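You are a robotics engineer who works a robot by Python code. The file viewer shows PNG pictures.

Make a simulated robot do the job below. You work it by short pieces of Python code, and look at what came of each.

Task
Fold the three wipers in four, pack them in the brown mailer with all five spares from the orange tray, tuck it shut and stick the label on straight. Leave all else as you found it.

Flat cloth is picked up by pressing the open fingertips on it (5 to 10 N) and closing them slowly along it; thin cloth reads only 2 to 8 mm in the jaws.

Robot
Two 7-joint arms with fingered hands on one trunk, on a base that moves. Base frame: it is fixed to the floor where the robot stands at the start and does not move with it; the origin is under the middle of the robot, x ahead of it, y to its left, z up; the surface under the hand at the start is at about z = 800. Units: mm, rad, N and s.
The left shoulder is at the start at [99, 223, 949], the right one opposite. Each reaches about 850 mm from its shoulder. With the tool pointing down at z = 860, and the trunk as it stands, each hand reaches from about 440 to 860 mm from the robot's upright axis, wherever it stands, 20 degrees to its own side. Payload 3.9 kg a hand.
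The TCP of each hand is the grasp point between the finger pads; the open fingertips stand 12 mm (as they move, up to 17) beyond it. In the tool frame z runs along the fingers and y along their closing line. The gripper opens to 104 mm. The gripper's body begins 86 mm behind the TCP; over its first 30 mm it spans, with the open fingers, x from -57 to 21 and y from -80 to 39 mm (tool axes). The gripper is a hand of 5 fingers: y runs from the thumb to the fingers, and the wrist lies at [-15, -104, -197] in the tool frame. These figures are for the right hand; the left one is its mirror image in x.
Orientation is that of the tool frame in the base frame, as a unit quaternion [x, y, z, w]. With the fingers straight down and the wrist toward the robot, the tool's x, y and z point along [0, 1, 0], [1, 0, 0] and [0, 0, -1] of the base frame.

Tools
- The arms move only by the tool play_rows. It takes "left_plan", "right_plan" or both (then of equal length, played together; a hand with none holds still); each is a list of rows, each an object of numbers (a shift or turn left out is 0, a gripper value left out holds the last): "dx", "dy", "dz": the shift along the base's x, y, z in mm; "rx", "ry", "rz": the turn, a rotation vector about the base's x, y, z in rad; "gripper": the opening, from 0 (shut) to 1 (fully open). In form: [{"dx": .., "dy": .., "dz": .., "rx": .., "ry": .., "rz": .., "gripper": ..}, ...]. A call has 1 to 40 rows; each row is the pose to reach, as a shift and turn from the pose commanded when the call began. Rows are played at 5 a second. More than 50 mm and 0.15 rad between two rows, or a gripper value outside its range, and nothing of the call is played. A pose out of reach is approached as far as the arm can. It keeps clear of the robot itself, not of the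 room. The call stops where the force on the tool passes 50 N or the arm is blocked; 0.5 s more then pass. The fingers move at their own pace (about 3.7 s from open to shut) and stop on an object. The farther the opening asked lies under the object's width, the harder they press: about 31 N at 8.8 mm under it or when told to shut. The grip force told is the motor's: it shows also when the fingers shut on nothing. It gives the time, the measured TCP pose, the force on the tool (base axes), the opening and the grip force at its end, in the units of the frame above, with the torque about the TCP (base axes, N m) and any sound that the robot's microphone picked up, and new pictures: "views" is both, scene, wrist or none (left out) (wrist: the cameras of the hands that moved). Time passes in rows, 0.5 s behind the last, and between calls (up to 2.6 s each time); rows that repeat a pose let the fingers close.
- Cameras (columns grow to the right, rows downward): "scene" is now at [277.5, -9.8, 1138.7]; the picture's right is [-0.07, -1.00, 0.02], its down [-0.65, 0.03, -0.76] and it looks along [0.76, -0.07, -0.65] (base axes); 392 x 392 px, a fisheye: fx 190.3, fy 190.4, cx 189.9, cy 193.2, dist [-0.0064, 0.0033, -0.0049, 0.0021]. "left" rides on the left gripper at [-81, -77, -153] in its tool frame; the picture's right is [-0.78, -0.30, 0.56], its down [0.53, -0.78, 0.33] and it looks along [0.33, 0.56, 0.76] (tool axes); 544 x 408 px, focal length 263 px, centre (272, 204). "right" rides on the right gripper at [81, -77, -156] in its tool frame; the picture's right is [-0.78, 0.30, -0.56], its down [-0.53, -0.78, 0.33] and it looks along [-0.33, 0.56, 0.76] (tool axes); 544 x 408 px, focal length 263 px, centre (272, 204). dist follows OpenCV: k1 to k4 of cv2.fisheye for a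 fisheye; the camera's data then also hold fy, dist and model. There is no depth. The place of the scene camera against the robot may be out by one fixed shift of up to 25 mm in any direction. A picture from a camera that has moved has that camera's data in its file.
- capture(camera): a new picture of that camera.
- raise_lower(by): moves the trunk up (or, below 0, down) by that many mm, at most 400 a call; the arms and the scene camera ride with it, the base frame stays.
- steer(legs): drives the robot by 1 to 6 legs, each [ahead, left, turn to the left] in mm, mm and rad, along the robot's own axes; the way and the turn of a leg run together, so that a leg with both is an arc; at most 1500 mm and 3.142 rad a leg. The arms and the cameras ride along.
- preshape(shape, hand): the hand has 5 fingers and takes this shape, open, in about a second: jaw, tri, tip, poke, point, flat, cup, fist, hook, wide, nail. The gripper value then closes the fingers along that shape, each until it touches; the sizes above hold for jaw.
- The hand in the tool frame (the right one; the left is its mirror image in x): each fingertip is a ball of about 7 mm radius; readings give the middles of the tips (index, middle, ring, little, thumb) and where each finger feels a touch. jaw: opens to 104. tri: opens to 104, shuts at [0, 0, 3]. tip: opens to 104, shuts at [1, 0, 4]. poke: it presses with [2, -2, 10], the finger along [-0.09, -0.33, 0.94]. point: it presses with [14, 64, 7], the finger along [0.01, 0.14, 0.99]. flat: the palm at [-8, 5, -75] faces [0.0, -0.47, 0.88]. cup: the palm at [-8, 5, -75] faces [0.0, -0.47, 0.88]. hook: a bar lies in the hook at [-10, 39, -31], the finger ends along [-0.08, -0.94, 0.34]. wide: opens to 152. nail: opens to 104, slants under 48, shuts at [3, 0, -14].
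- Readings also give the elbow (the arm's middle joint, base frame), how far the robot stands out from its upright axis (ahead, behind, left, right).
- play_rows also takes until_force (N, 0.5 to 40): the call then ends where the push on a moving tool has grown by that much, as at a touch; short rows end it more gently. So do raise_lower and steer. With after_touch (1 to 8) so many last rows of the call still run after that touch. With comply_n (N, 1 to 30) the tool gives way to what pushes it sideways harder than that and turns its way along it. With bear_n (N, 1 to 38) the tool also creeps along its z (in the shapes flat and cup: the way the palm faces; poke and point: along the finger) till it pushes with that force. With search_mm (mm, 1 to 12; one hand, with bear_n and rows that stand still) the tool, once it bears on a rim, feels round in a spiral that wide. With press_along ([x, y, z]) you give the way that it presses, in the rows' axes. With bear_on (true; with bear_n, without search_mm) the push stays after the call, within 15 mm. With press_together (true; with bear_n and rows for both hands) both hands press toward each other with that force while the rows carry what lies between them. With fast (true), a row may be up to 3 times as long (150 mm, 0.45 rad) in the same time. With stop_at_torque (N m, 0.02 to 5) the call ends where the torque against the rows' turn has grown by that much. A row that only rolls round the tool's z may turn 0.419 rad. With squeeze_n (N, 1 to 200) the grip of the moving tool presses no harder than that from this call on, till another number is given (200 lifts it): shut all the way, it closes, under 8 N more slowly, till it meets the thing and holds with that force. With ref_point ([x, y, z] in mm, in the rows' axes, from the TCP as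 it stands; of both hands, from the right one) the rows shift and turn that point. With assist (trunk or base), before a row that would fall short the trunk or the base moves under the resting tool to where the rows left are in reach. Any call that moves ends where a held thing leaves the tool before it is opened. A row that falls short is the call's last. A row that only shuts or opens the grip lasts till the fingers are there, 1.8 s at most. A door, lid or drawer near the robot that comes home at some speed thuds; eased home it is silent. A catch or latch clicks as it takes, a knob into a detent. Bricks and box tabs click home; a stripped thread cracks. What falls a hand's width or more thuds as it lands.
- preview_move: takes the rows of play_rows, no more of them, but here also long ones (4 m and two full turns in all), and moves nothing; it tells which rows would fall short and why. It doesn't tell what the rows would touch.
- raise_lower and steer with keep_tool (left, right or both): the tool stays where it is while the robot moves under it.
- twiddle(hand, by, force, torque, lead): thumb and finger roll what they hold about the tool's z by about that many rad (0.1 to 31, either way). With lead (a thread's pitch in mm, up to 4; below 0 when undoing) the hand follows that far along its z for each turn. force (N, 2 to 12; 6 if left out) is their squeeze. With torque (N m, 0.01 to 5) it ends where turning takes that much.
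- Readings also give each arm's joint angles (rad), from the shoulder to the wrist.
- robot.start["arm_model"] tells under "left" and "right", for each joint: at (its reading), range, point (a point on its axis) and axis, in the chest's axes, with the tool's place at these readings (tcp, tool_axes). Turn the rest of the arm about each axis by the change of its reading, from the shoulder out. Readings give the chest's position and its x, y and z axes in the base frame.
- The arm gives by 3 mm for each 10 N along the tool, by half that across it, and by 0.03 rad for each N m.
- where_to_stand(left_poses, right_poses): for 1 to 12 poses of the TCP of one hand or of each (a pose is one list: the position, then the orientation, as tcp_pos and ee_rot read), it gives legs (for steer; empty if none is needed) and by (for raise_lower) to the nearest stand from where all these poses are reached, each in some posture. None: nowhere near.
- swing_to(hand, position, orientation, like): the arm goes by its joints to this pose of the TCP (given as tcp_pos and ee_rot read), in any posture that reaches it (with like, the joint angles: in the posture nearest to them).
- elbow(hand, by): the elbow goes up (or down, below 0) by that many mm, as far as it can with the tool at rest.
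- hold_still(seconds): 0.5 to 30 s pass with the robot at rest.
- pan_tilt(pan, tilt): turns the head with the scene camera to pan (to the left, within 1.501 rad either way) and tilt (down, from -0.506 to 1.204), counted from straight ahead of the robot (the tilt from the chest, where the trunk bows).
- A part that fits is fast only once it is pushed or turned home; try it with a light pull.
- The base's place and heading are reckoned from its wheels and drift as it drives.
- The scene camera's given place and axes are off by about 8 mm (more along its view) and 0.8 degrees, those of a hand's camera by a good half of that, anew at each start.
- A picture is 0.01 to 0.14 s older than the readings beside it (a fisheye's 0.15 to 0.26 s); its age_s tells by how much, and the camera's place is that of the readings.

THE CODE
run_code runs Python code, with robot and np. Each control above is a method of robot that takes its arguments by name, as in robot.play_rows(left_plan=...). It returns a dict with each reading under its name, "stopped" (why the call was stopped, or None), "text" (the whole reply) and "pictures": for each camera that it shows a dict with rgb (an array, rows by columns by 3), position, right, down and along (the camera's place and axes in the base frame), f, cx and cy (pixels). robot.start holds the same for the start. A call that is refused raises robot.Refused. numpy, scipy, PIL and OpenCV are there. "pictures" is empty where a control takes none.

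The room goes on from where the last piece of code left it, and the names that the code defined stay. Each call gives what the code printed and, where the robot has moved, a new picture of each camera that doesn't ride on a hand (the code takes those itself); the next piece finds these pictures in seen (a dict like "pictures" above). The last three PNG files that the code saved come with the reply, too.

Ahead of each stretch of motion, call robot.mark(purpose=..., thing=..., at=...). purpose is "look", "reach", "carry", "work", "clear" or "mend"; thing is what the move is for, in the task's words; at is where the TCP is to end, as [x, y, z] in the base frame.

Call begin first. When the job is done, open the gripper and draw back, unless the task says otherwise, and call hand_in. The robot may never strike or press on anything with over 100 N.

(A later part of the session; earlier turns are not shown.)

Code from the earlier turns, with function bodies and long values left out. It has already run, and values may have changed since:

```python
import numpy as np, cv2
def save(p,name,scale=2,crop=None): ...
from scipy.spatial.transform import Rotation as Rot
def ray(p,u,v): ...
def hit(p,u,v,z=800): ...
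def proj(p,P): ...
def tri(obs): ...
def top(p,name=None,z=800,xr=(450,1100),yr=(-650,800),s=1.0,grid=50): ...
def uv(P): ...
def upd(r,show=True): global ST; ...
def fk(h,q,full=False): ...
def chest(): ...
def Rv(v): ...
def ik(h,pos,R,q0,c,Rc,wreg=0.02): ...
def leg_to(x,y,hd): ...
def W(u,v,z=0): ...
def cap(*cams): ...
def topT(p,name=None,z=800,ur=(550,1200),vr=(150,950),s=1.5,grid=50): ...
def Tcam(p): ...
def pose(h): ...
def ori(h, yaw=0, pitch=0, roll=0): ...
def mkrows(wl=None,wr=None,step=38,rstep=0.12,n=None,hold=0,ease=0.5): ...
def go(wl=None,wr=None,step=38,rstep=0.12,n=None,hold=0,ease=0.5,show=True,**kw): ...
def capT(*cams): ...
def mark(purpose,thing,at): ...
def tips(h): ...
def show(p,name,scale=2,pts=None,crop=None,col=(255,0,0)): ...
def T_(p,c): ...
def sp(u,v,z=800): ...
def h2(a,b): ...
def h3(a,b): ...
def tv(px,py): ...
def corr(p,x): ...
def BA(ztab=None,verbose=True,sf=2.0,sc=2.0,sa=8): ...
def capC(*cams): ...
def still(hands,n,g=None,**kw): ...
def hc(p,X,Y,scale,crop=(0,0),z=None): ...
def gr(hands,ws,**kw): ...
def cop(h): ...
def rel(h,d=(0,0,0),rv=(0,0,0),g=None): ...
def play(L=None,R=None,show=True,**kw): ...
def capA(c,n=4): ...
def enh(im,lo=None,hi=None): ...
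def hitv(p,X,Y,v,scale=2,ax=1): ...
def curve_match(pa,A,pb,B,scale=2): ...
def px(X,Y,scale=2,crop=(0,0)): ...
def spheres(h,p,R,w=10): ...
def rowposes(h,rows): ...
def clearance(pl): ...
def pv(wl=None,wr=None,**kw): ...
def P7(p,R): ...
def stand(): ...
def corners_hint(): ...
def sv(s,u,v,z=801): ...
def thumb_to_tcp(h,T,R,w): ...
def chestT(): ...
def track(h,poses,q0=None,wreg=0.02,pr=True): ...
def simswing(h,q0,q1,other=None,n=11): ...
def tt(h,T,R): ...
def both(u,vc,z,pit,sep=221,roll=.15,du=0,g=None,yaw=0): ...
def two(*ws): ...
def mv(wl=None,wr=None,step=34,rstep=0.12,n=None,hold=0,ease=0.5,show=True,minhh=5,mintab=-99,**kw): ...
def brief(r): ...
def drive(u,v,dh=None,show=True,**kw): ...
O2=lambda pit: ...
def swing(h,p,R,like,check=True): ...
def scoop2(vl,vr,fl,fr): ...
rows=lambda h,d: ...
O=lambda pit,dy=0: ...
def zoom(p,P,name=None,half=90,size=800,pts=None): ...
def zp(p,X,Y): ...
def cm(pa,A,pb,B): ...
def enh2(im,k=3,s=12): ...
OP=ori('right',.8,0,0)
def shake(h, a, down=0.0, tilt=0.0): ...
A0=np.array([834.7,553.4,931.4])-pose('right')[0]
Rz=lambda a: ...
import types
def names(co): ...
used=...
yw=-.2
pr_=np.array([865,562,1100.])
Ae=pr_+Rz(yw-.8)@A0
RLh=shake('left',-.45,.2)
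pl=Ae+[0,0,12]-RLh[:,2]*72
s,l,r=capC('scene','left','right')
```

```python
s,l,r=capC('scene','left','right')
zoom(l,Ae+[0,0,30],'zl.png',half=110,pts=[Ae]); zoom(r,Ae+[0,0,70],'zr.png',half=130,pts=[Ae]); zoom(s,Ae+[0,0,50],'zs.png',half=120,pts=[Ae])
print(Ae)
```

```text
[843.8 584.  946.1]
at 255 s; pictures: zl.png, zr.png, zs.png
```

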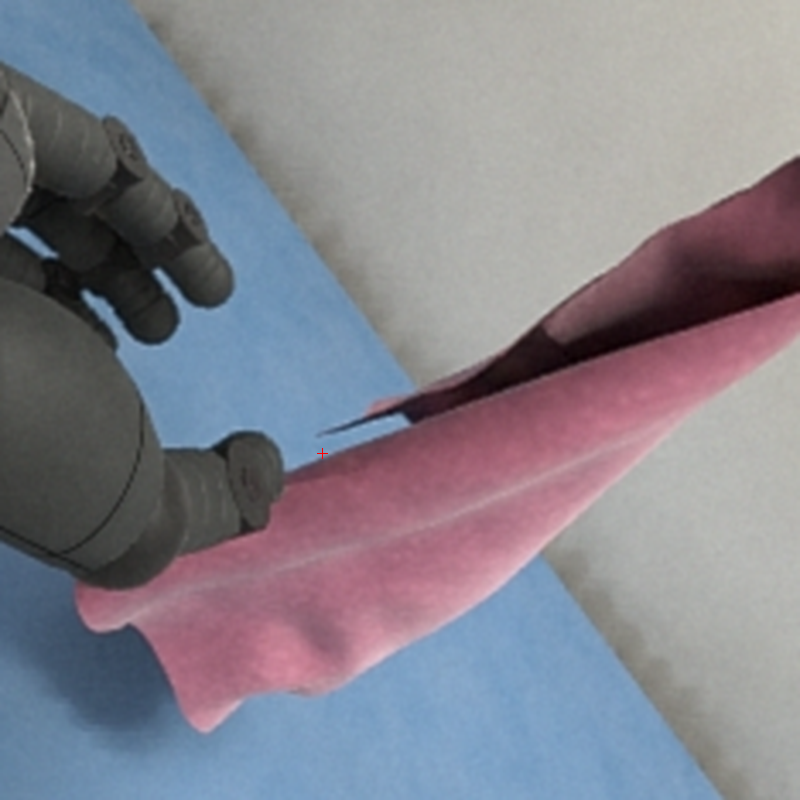

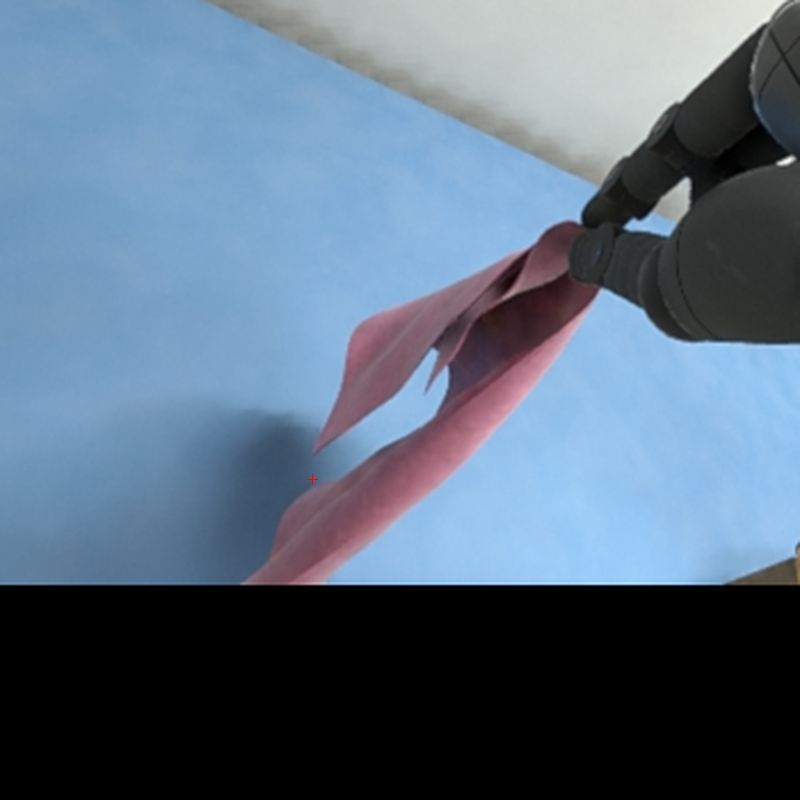

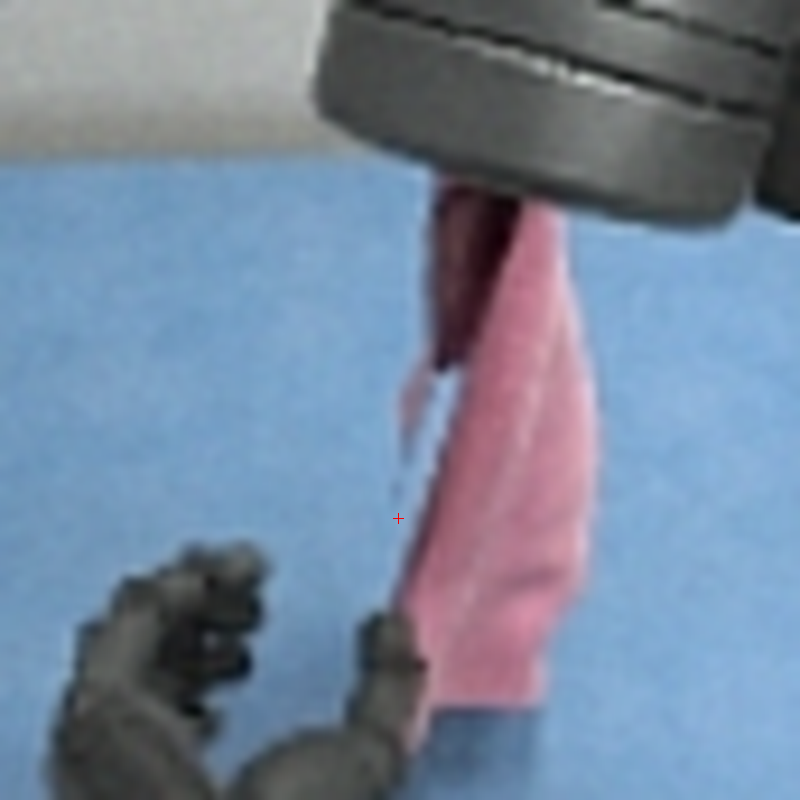

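```python
A1=tri([zp(l,316,435),zp(r,314,454)]); print(A1)
cm(l,[(316,435),(350,424),(390,410),(430,393),(470,372),(510,350),(545,320)],r,[(314,454),(350,428),(390,400),(415,372),(436,343),(470,300),(520,260)])
print()
cm(l,[(316,435),(340,426),(365,414),(375,403)],r,[(314,454),(330,415),(343,380),(348,345),(358,325),(375,315)])
s,l,r=capC('scene','left','right')
zoom(l,Ae+[0,0,30],'zl.png',half=110,pts=[A1[0]]); zoom(r,Ae+[0,0,70],'zr.png',half=130,pts=[A1[0]])
```

```text
(array([853.2, 586.9, 943.4]), [2.0250942681692656, 2.025189685472023])
(316, 435) []
(350, 424) [([322.0, 449.0], [851.0, 586.0, 955.0])]
(390, 410) [([344.0, 432.0], [853.0, 583.0, 968.0]), ([350.0, 428.0], [855.0, 582.0, 967.0])]
(430, 393) [([365.0, 418.0], [854.0, 581.0, 981.0])]
(470, 372) [([385.0, 404.0], [853.0, 580.0, 994.0]), ([390.0, 400.0], [855.0, 579.0, 994.0])]
(510, 350) [([405.0, 384.0], [855.0, 579.0, 1006.0])]
(545, 320) [([415.0, 372.0], [853.0, 581.0, 1019.0]), ([418.0, 368.0], [855.0, 581.0, 1019.0])]

(316, 435) []
(340, 426) [([315.0, 451.0], [852.0, 587.0, 952.0])]
(365, 414) [([330.0, 415.0], [864.0, 585.0, 955.0]), ([332.0, 411.0], [866.0, 585.0, 954.0])]
(375, 403) [([330.0, 415.0], [861.0, 587.0, 961.0]), ([334.0, 403.0], [867.0, 586.0, 958.0])]
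at 255 s; pictures: zl.png, zr.png
```

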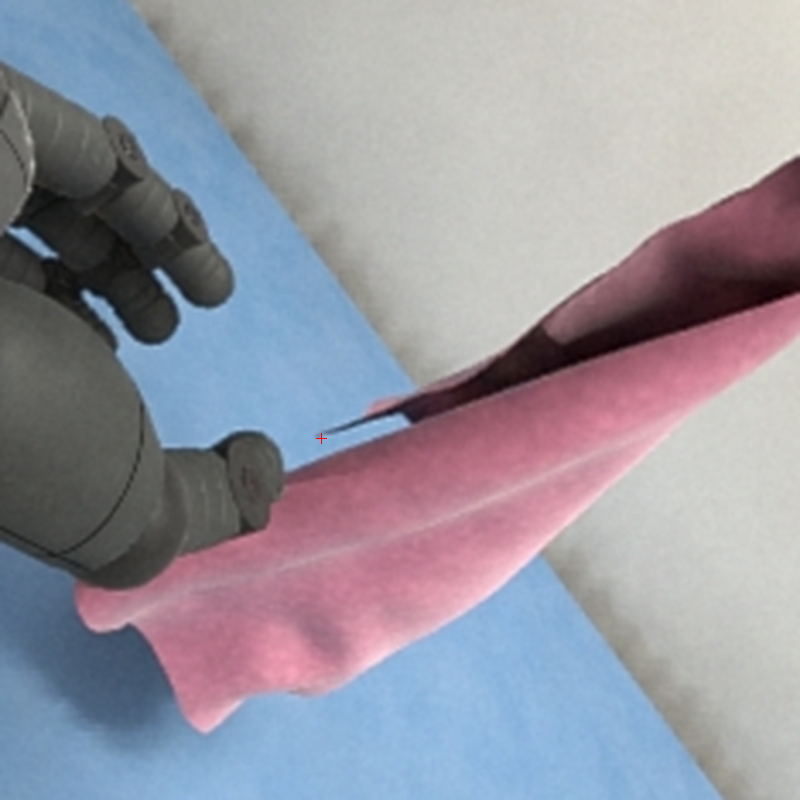

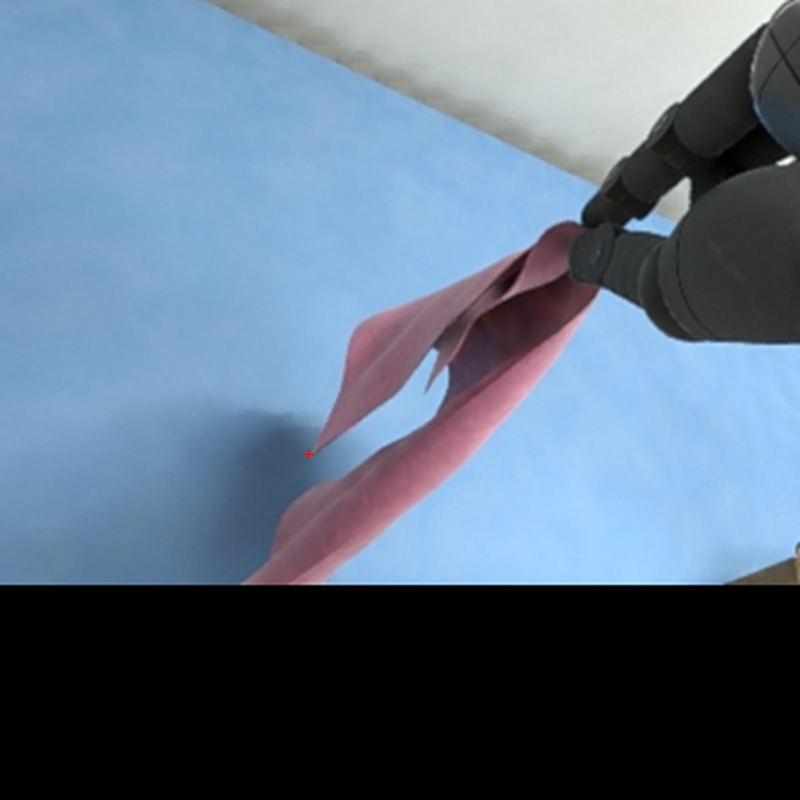

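```python
mark('reach','pink wiper corner',(860,591,961))
r_=mv([((825,603,965),RLh,30),((860,591,961),RLh,30)],None,step=18)
s,l,r=capC('scene','left','right')
P=np.array([860,591,961.])
zoom(l,P,'zl.png',half=90); zoom(r,P+[0,0,30],'zr.png',half=110); zoom(s,P,'zs.png',half=90)
```

```text
6 rows hand-hand (66, 5, 0, 4)  table (np.float64(114.5), 5, 'left', 15)
t=256.8 stopped=None
 L uvz[860.5 590.6 960.9] z^[0.88, -0.43, -0.19] y^[0.44, 0.9, 0.0] F[-0.   1.4  0.4] w=29.4 g=0.0 q=[0.5, -0.0, -1.0, 1.7, -0.9, -1.4, 2.6]
 R uvz[ 866.   561.2 1099.3] z^[0.43, -0.08, -0.9] y^[0.88, -0.18, 0.43] F[-0.1  0.5 -0.9] w=0.0 g=31.0 q=[1.5, 0.5, -1.3, 2.0, 0.5, -1.9, 1.4]
at 257 s; pictures: scene, zl.png, zr.png, zs.png
```

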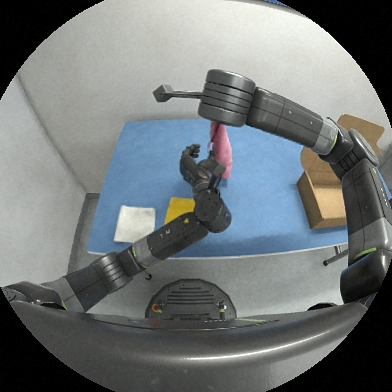

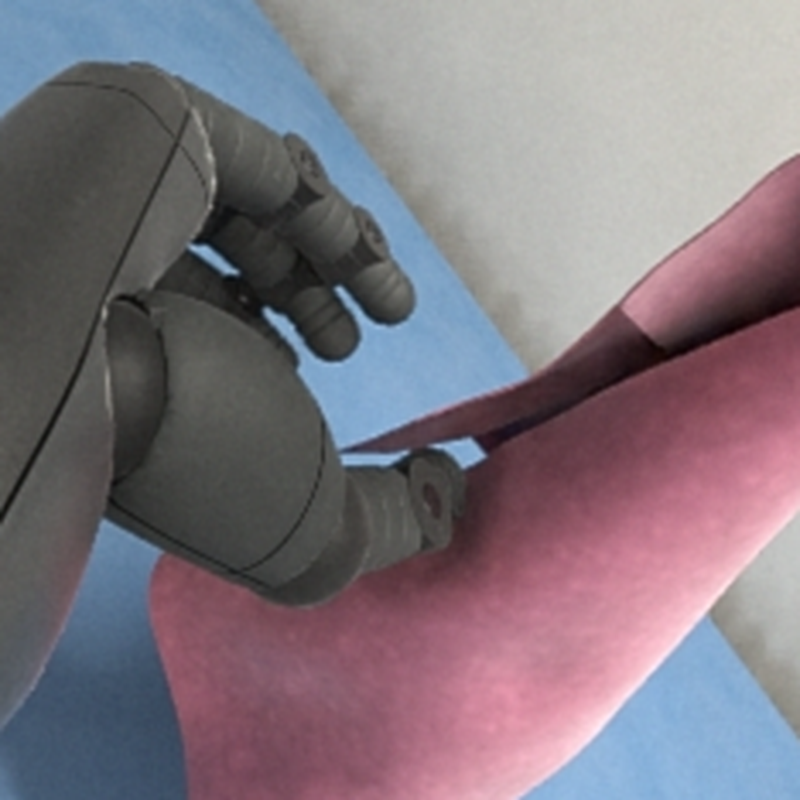

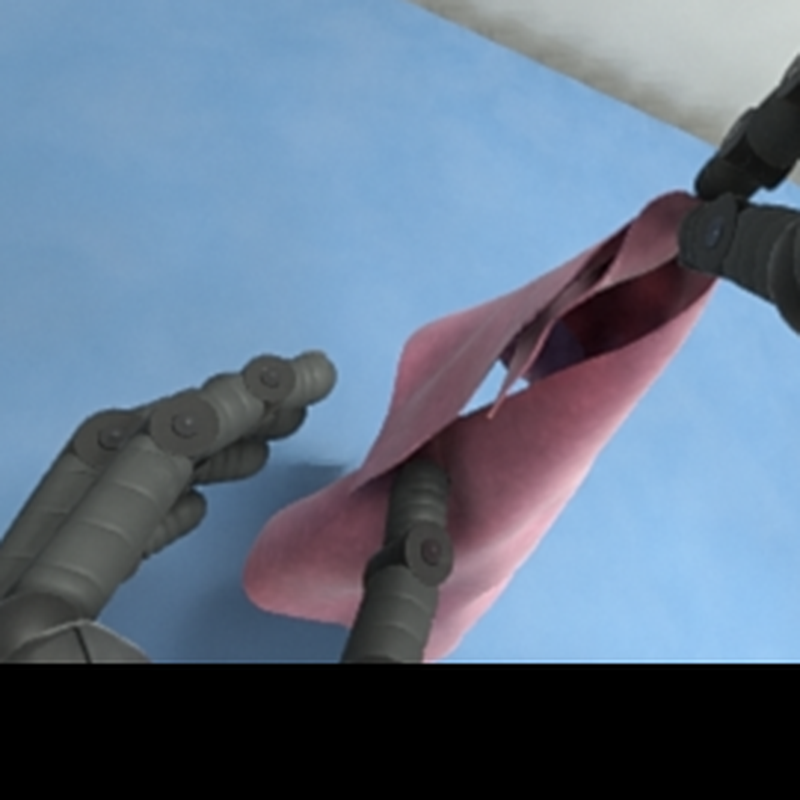

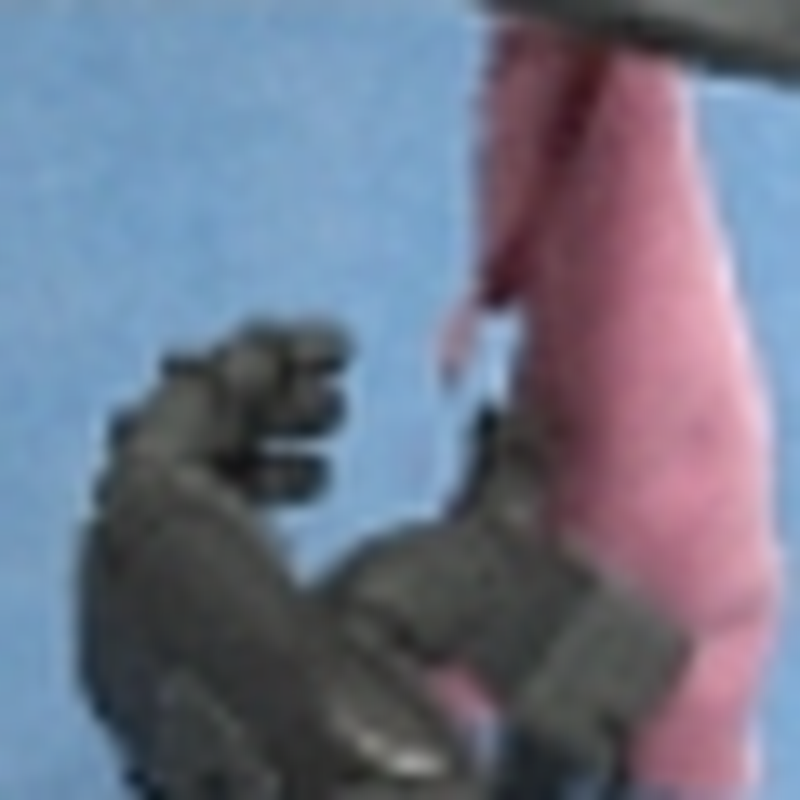

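```python
A2=tri([zp(l,335,453),zp(r,352,492)]); print(A2)
p_,R_=pose('left'); print(R_.T@(A2[0]-p_)); print(tips('left'))
cm(l,[(370,443),(400,430),(440,413),(480,397),(530,378)],r,[(352,492),(385,475),(420,447),(460,410),(500,358)])
```

```text
(array([851.9, 587.7, 946. ]), [3.353096843362998, 3.3526056049355537])
[15.8 -6.5 -3.4]
[[875.3 607.2 965.6]
 [871.6 609.5 950.8]
 [866.  613.  933.1]
 [852.7 621.1 921.6]
 [853.  569.3 959.8]]
(370, 443) [([352.0, 492.0], [850.0, 587.0, 955.0])]
(400, 430) [([368.0, 484.0], [849.0, 586.0, 964.0])]
(440, 413) [([385.0, 475.0], [848.0, 585.0, 974.0]), ([391.0, 470.0], [849.0, 584.0, 974.0])]
(480, 397) [([414.0, 452.0], [851.0, 582.0, 983.0]), ([420.0, 447.0], [853.0, 581.0, 983.0])]
(530, 378) [([442.0, 427.0], [854.0, 579.0, 993.0])]
at 257 s; pictures: none, as the robot has not moved
```

```python
mark('reach','pink wiper corner',(863,589,961))
r_=play([rel('left',(3,-2,0),g=22)]+[rel('left',(3,-2,0),g=0)]*5,None)
s,l,r=capC('scene','left','right')
zoom(l,P,'zl.png',half=70); zoom(r,P+[0,0,30],'zr.png',half=90)
```

```text
t=260.1 stopped=None
 L uvz[863.6 589.  960.5] z^[0.88, -0.43, -0.19] y^[0.44, 0.9, 0.0] F[-0.1  0.8  0.4] w=0.0 g=30.8 q=[0.5, -0.0, -1.0, 1.7, -0.9, -1.4, 2.6]
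 R uvz[ 866.1  561.3 1099.2] z^[0.43, -0.08, -0.9] y^[0.88, -0.18, 0.43] F[-0.1  0.4 -0.9] w=0.0 g=31.1 q=[1.5, 0.5, -1.3, 2.0, 0.5, -1.9, 1.4]
  > left_mean force: [0.4, 0.74, 0.48]
  > right_mean force: [0.01, 0.43, -0.91]
at 260 s; pictures: scene, zl.png, zr.png
```

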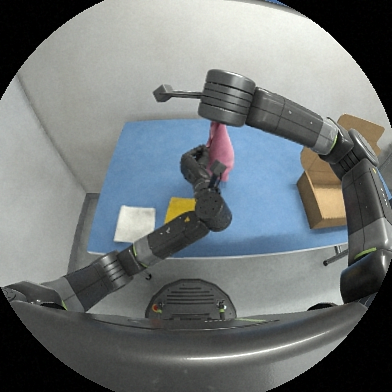

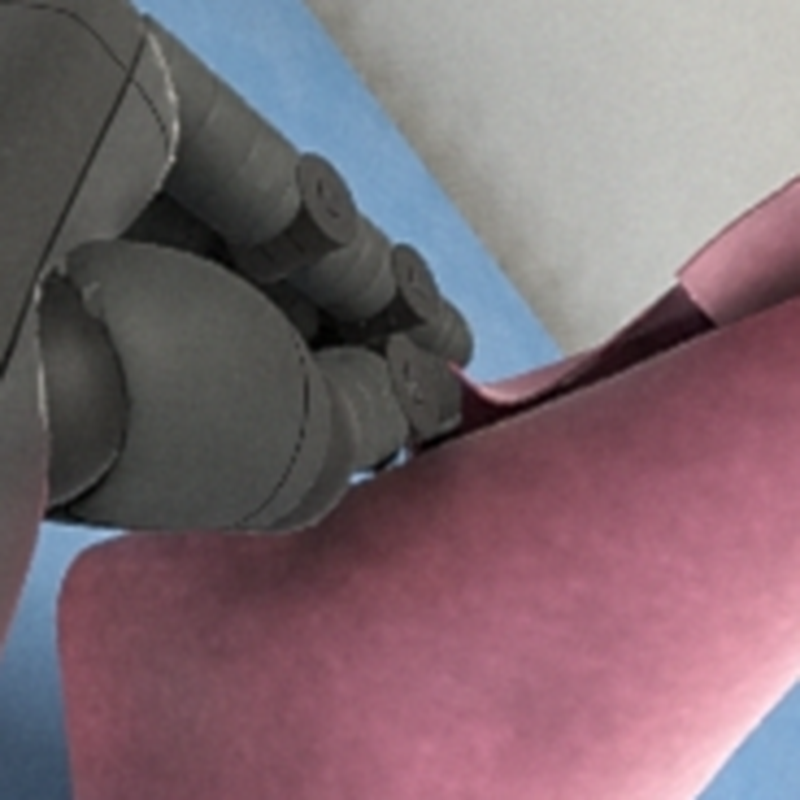

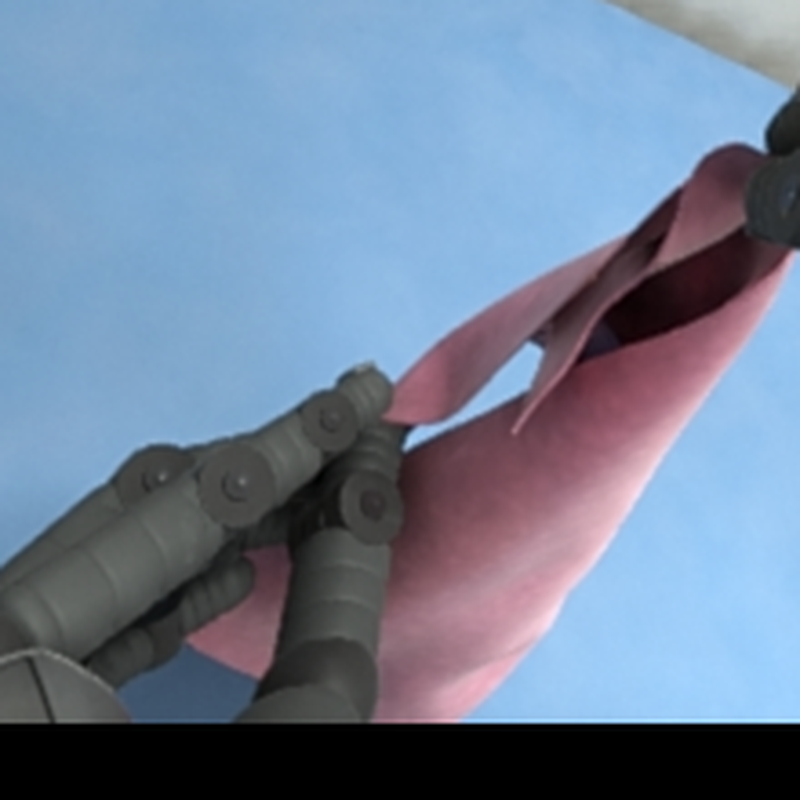

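```python
from scipy.spatial.transform import Slerp
def slerp(Ra,Rb,t): return Slerp([0,1],Rot.from_matrix([Ra,Rb]))([t]).as_matrix()[0]
pL,RL0=pose('left'); pR,RR0=pose('right')
RLe=ori('left',.5,.6,.1); RRe=ori('right',.7,.7,.3)
angs=np.radians([-78,-45,-10,25,45]); ts=[0,.2,.45,.75,1]
cen=np.array([(865,575,1030),(865,585,1035),(862,600,1050),(858,615,1070),(855,625,1085)],float)
wl=[];wr=[]
for a_,t_,c_ in list(zip(angs,ts,cen))[1:]:
    d_=np.array([0,np.cos(a_),np.sin(a_)])*66
    wl.append((c_+d_,slerp(RL0,RLe,t_),0)); wr.append((c_-d_,slerp(RR0,RRe,min(1,t_*1.6)),0))
print([w[0].round() for w in wl],[w[0].round() for w in wr])
pv(wl,wr)
```

```text
[array([865., 632., 988.]), array([ 862.,  665., 1039.]), array([ 858.,  675., 1098.]), array([ 855.,  672., 1132.])] [array([ 865.,  538., 1082.]), array([ 862.,  535., 1061.]), array([ 858.,  555., 1042.]), array([ 855.,  578., 1038.])]
16 rows: every row is in reach || hand-hand (50, 3, 0, 0)  table (np.float64(119.1), 0, 'left', 15)
at 262 s; pictures: scene
```

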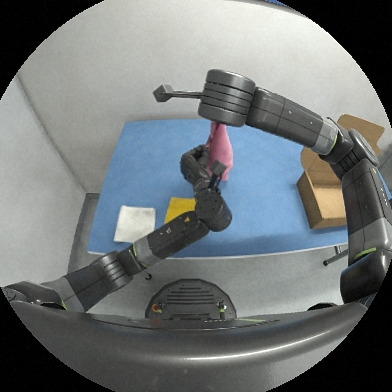

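```python
mark('carry','pink wiper',wl[-1][0])
r_=mv(wl,wr)
s,l,r=capC('scene','left','right')
show(s,'s.png',4,crop=(110,40,310,240));show(r,'r.png',2); show(l,'l.png',2)
```

```text
16 rows hand-hand (50, 3, 0, 0)  table (np.float64(119.1), 0, 'left', 15)
t=266.9 stopped=None
 L uvz[ 854.5  671.1 1132.4] z^[0.45, -0.36, -0.82] y^[0.72, -0.39, 0.57] F[0.1 0.2 0.2] w=0.0 g=31.0 q=[1.4, 0.7, -1.2, 2.1, 0.7, -1.0, 1.0]
 R uvz[ 855.3  578.3 1038.8] z^[0.28, 0.62, -0.73] y^[0.59, 0.49, 0.64] F[1.1 0.9 0. ] w=0.0 g=31.1 q=[1.3, 1.0, -1.4, 1.9, 1.2, -0.2, 0.4]
at 267 s; pictures: scene, s.png, r.png, l.png
```

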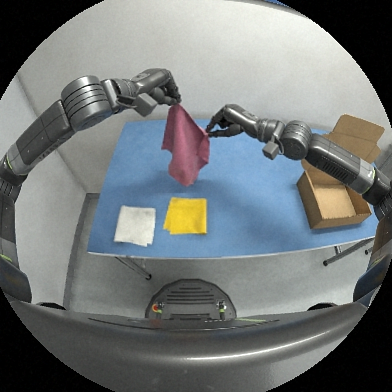

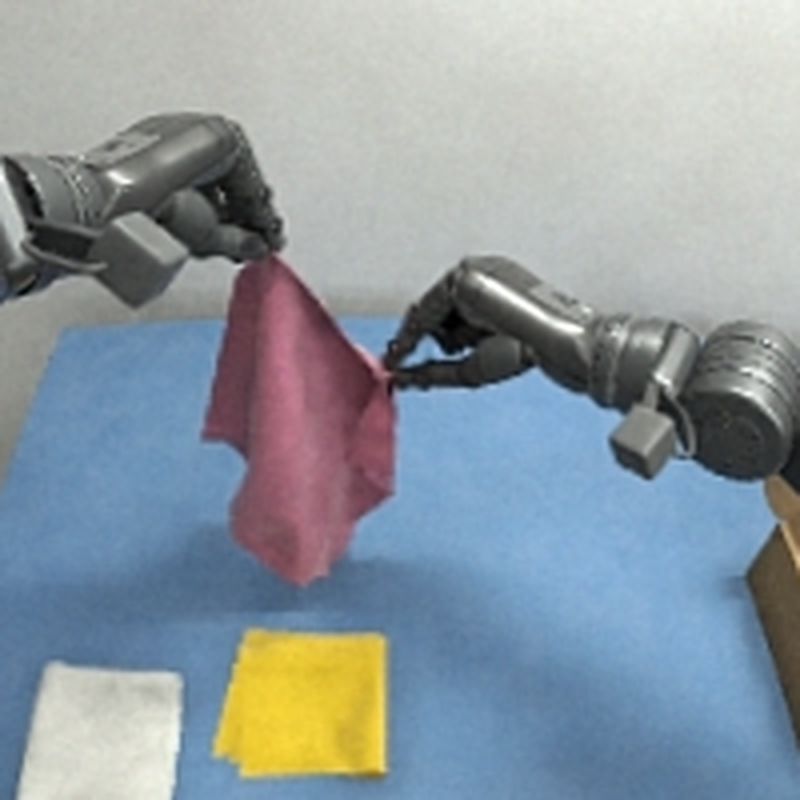

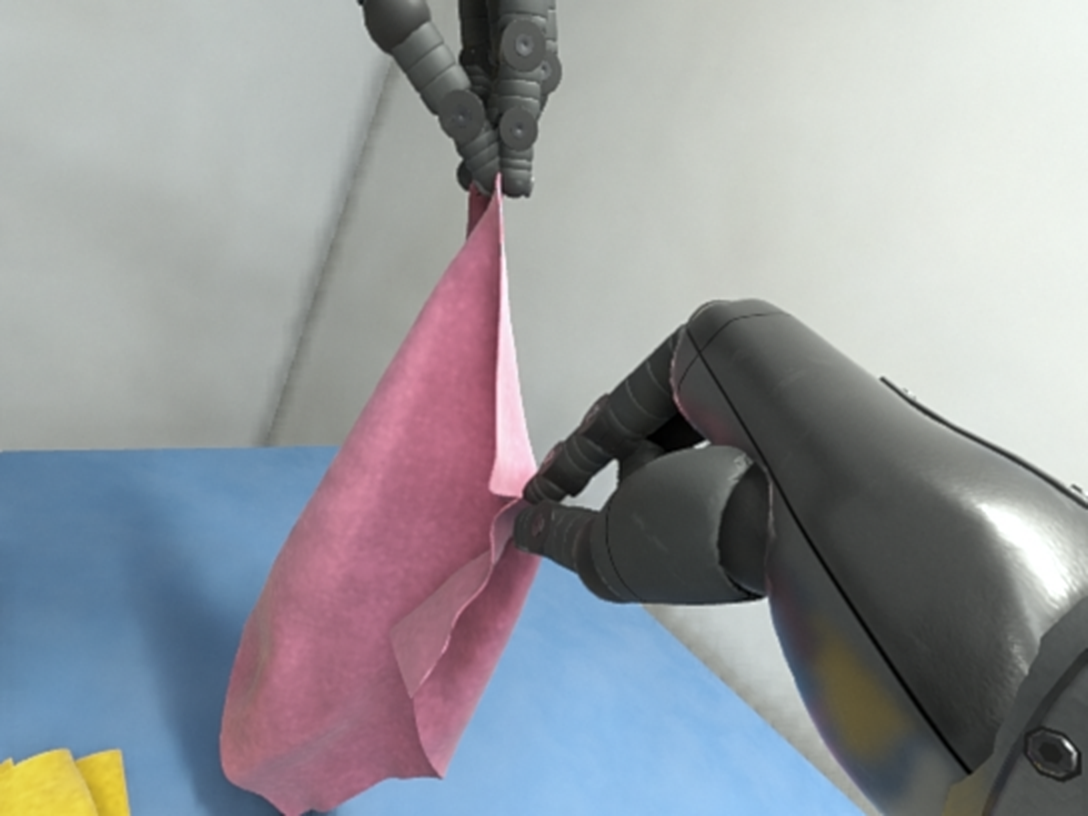

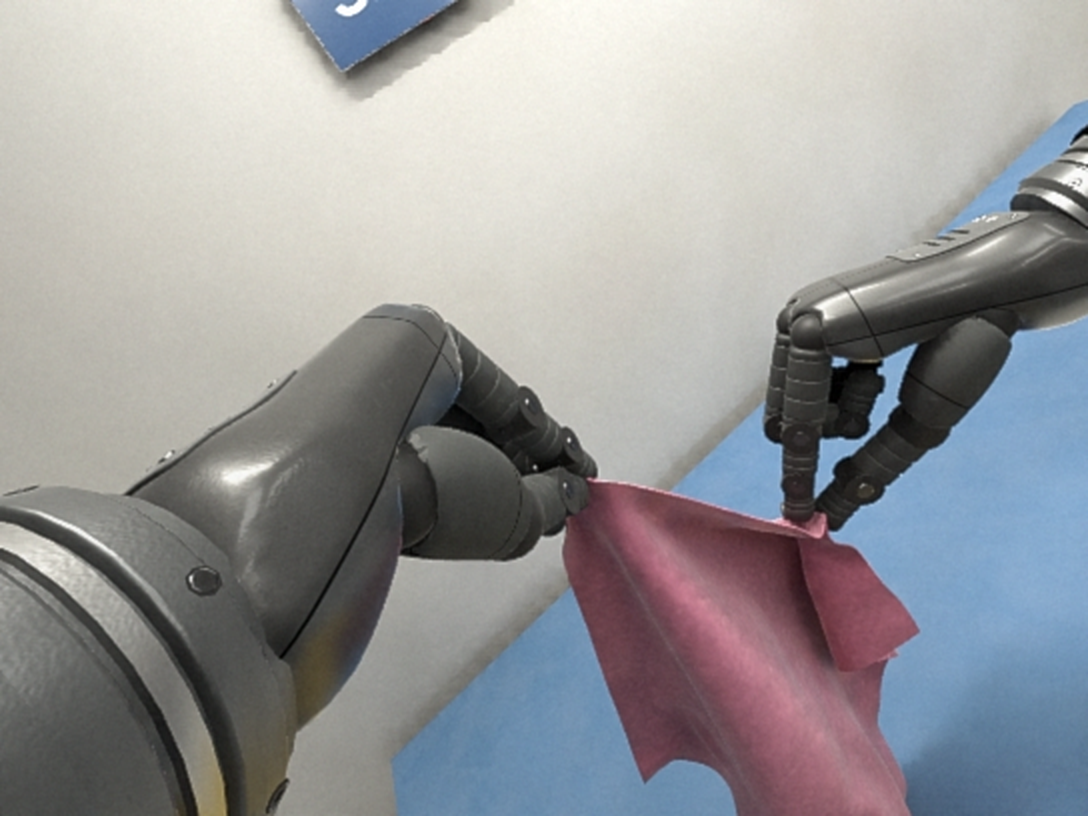

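```python
pR,RR0=pose('right')
RRh=shake('right',.7,.35)
wr=[(pR,RR0,14),(pR+[-8,-14,2],RR0,28),((815,535,1000),slerp(RR0,RRh,.55),30),((790,545,945),RRh,30)]
pv(None,wr)
mark('reach','pink wiper second corner',(790,545,945))
r_=play(None,[rel('right',g=16)]*2,show=False)
r_=mv(None,wr[1:],step=26)
s,l,r=capC('scene','left','right')
show(s,'s.png',4,crop=(110,40,310,240));show(r,'r.png',2); show(l,'l.png',2)
```

```text
19 rows: every row is in reach || hand-hand (82, 0, 12, 9)  table (np.float64(102.0), 18, 'right', 15)
19 rows hand-hand (88, 0, 12, 9)  table (np.float64(102.0), 18, 'right', 15)
t=277.2 stopped=None
 L uvz[ 853.8  671.9 1132.7] z^[0.45, -0.35, -0.82] y^[0.73, -0.39, 0.57] F[ 0.2  0.2 -0.1] w=0.0 g=31.3 q=[1.4, 0.7, -1.2, 2.1, 0.7, -1.0, 1.0]
 R uvz[790.2 545.4 945. ] z^[0.72, 0.61, -0.34] y^[0.65, -0.76, 0.0] F[-0.3  1.5 -0.7] w=32.0 g=0.1 q=[-0.1, 0.1, -0.4, 2.3, -0.5, -1.0, 1.8]
at 277 s; pictures: scene, s.png, r.png, l.png
```

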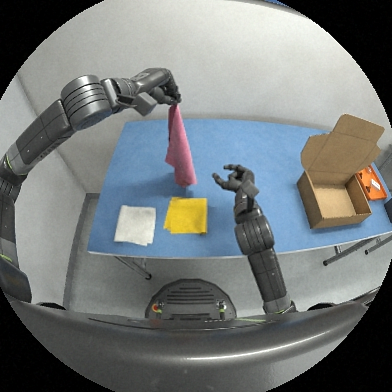

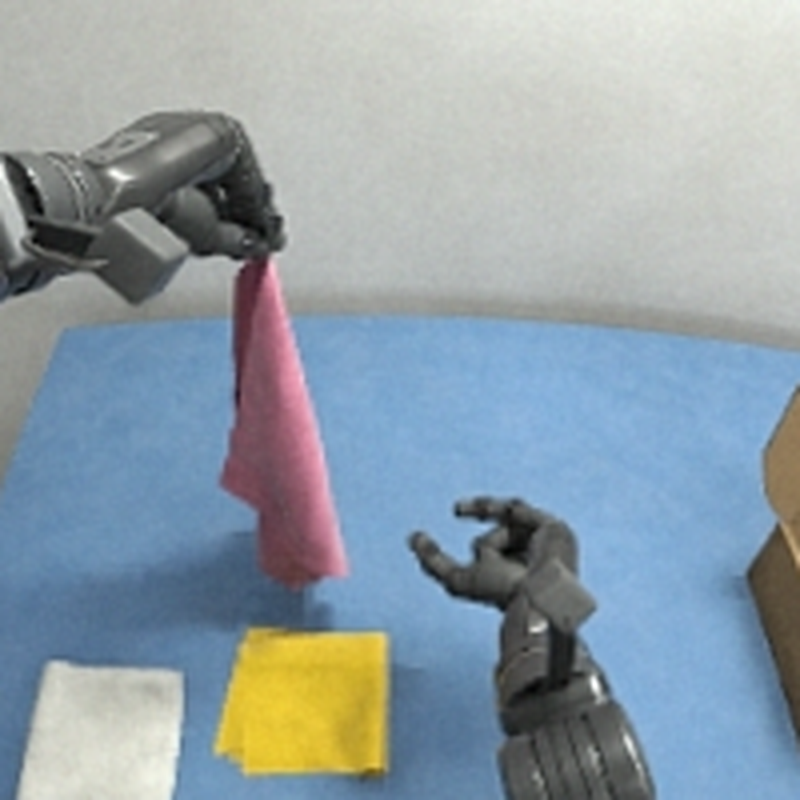

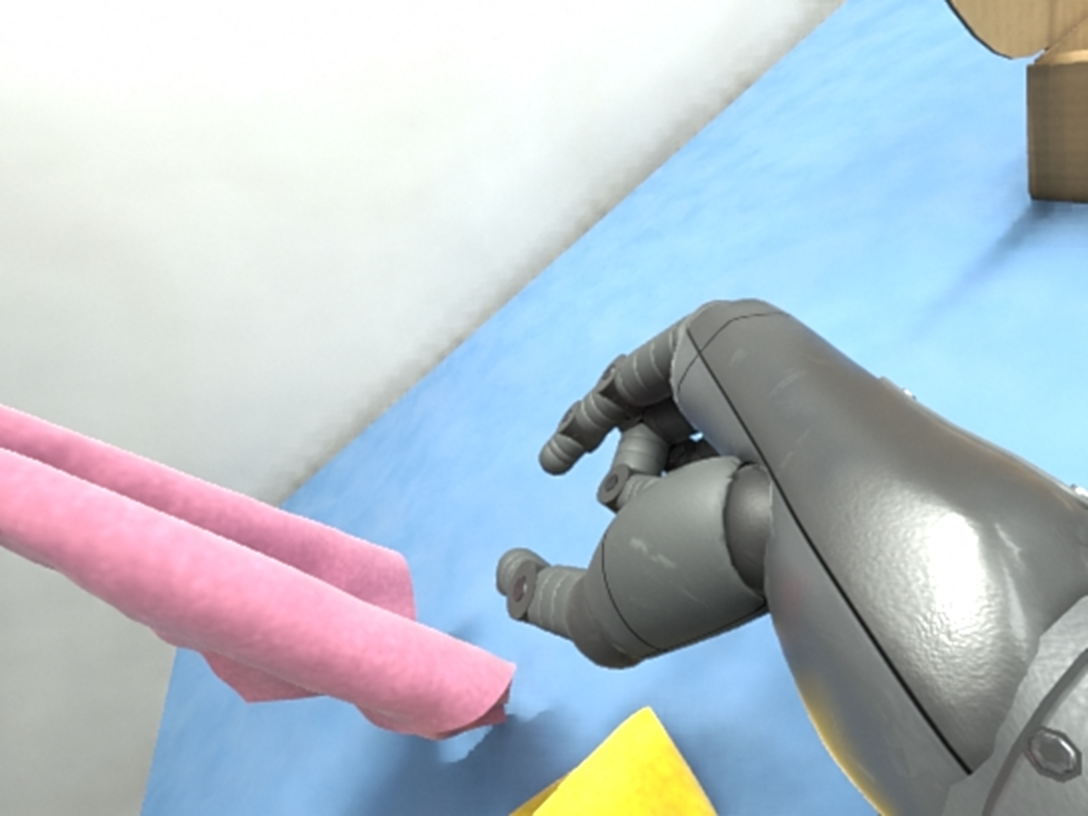

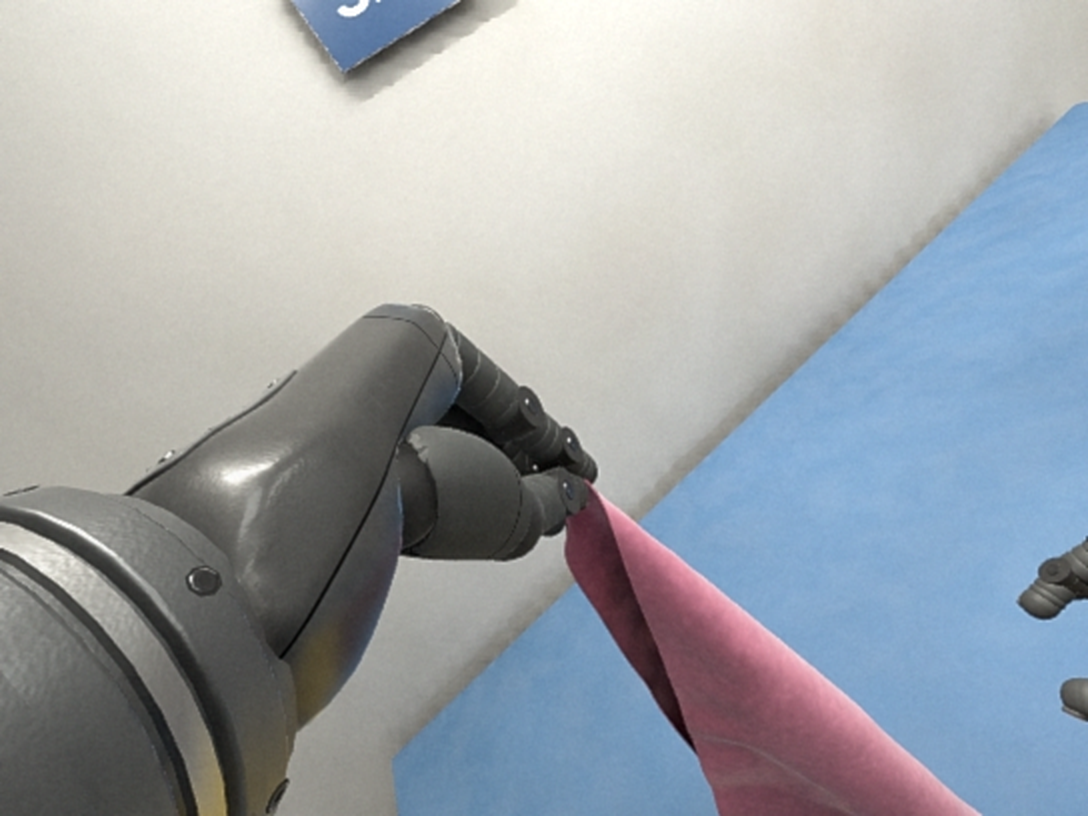

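```python
s,l,r=capC('scene','left','right'); s=capA('scene',4)
P=np.array([850,665,900.])
zoom(r,P,'zr.png',half=120); zoom(s,P+[0,0,60],'zs.png',half=170); show(l,'l.png',2)
print(robot.start['arm_model']['left'].keys() if isinstance(robot.start['arm_model']['left'],dict) else '')
am=robot.start['arm_model']['left']
print([j['range'] for j in am['joints']] if 'joints' in am else am)
```

```text
dict_keys(['at', 'range', 'point', 'axis', 'slides', 'tcp', 'tool_axes'])
{'at': [2.15915, 0.77318, -1.20061, 1.78146, 1.32645, -1.7195, 0.94126], 'range': [[-1.15192, 2.96706], [-0.40143, 2.56563], [-2.56563, 2.56563], [0.03491, 2.51327], [-2.86234, 2.86234], [-2.00713, 2.00713], [-3.00197, 3.00197]], 'point': [[37.0, 153.8, -0.1], [37.0, 223.3, -0.1], [95.4, 291.9, 39.1], [238.4, 438.8, 143.8], [271.5, 372.4, 209.1], [314.1, 208.2, 325.4], [359.5, 208.2, 294.3]], 'axis': [[-0.0001, -1.0, 0.0002], [-0.5575, 0.0002, 0.8302], [-0.5942, -0.6985, -0.3988], [0.7295, -0.2591, -0.633], [-0.2072, 0.7983, -0.5655], [-0.456, -0.5902, -0.6661], [-0.8253, 0.0003, 0.5647]], 'slides': [False, False, False, False, False, False, False], 'tcp': [476.1, 193.1, 171.9], 'tool_axes': [[-0.0008, 1.0, -0.0017], [0.9477, 0.0013, 0.3193], [0.3193, -0.0013, -0.9477]]}
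at 277 s; pictures: zr.png, zs.png, l.png
```

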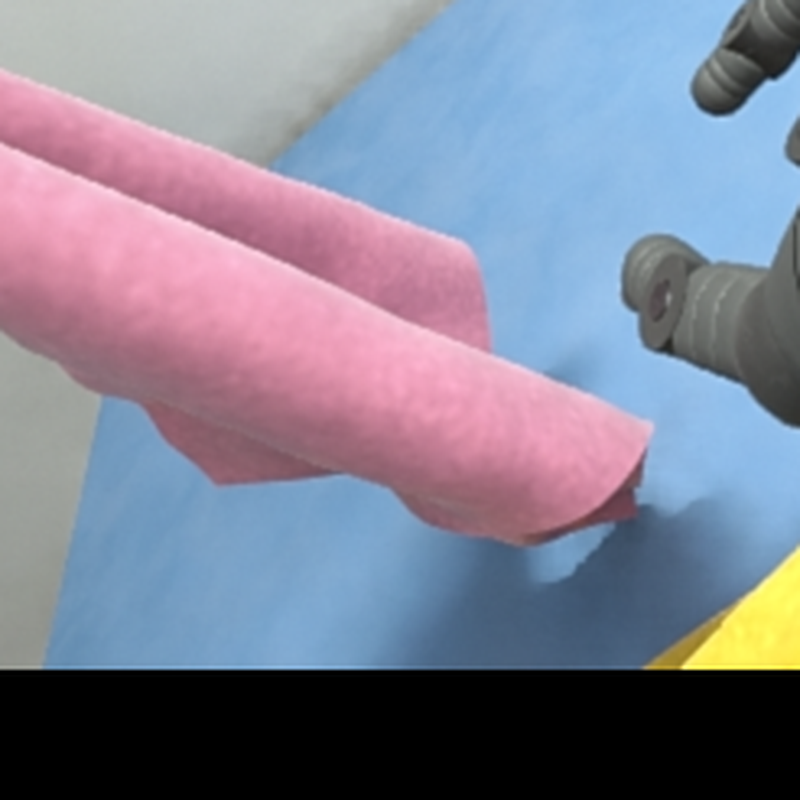

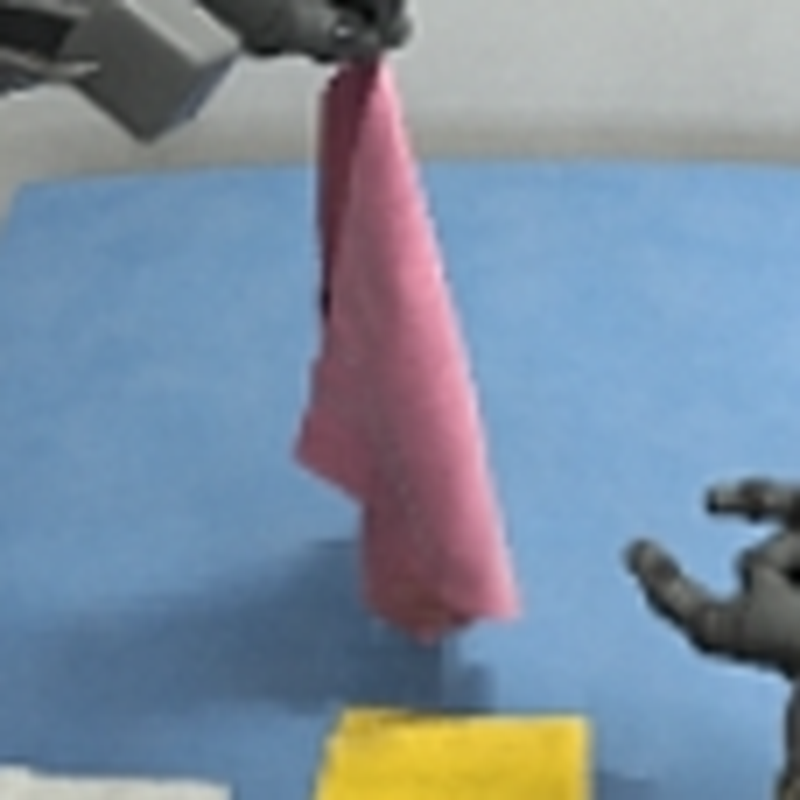

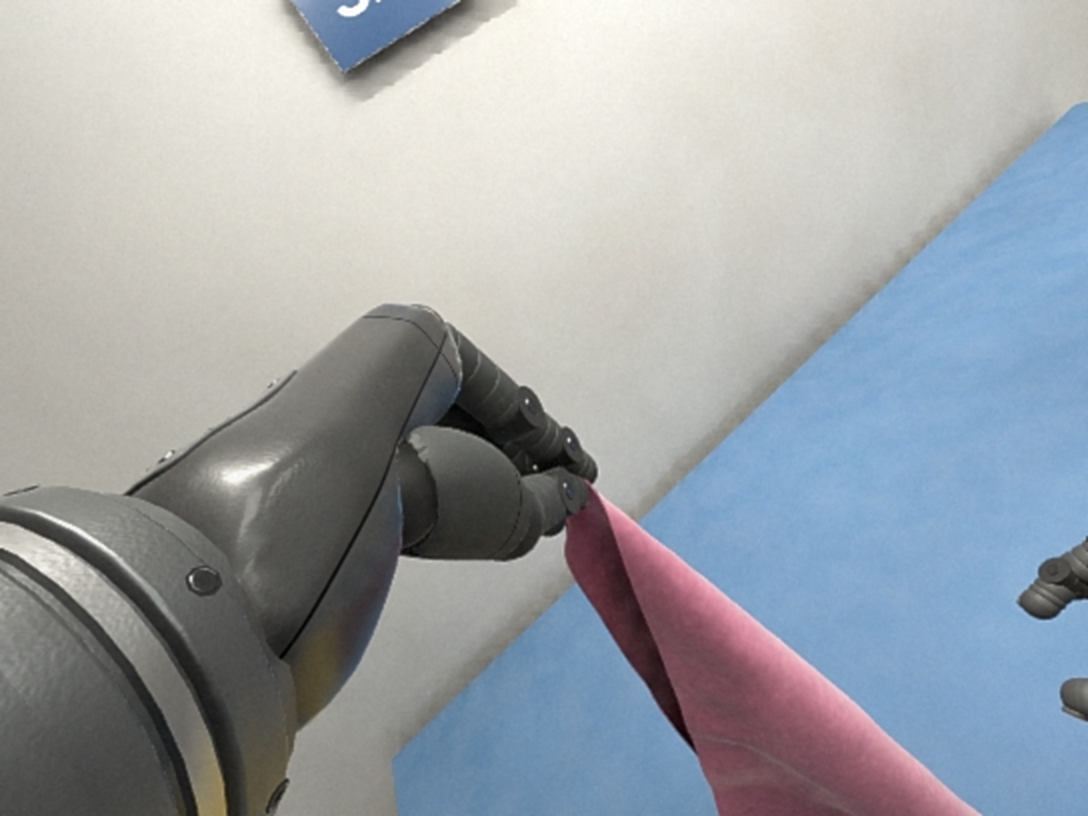

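```python
print('B',tri([zp(r,217,484),zp(s,294,458)]))
print('crest',tri([zp(r,654,423),zp(s,520,615)]))
cm(r,[(217,484),(180,448),(143,405),(100,393),(55,360),(0,330)],s,[(294,458),(308,400),(314,365),(323,340),(335,270),(352,180)])
print()
cm(r,[(217,484),(280,481),(345,474),(390,488),(430,522),(520,546),(600,505),(654,423)],s,[(294,458),(330,482),(360,502),(364,560),(368,605),(410,610),(460,618),(520,615)])
show(dict(r,rgb=enh2(r['rgb'],3,10)),'r.png',4,crop=(0,220,270,408))
show(dict(s,rgb=enh2(s['rgb'],3,6)),'s.png',8,crop=(140,95,240,195))
```

```text
B (array([854.2, 714.9, 921.1]), [0.35371692662452636, 0.35284505431881474])
crest (array([815.2, 613.1, 855.5]), [1.1952798138232774, 1.1953171608025717])
(217, 484) [([294.0, 458.0], [854.0, 715.0, 921.0])]
(180, 448) [([300.0, 431.0], [856.0, 710.0, 937.0])]
(143, 405) [([308.0, 400.0], [860.0, 706.0, 953.0]), ([308.0, 399.0], [860.0, 706.0, 953.0])]
(100, 393) [([311.0, 382.0], [856.0, 703.0, 967.0])]
(55, 360) [([317.0, 356.0], [856.0, 699.0, 982.0])]
(0, 330) [([324.0, 331.0], [853.0, 694.0, 999.0])]

(217, 484) [([298.0, 461.0], [851.0, 712.0, 923.0])]
(280, 481) [([330.0, 482.0], [845.0, 699.0, 914.0]), ([336.0, 486.0], [841.0, 695.0, 917.0])]
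(345, 474) [([360.0, 507.0], [840.0, 686.0, 903.0])]
(390, 488) [([362.0, 531.0], [842.0, 686.0, 885.0])]
(430, 522) [([364.0, 560.0], [835.0, 686.0, 870.0]), ([364.0, 562.0], [835.0, 686.0, 870.0])]
(520, 546) [([410.0, 610.0], [814.0, 664.0, 860.0]), ([414.0, 611.0], [811.0, 662.0, 863.0]), ([520.0, 615.0], [757.0, 617.0, 934.0])]
(600, 505) []
(654, 423) [([405.0, 609.0], [937.0, 677.0, 695.0]), ([410.0, 610.0], [930.0, 673.0, 704.0]), ([520.0, 615.0], [815.0, 613.0, 856.0])]
at 277 s; pictures: r.png, s.png
```

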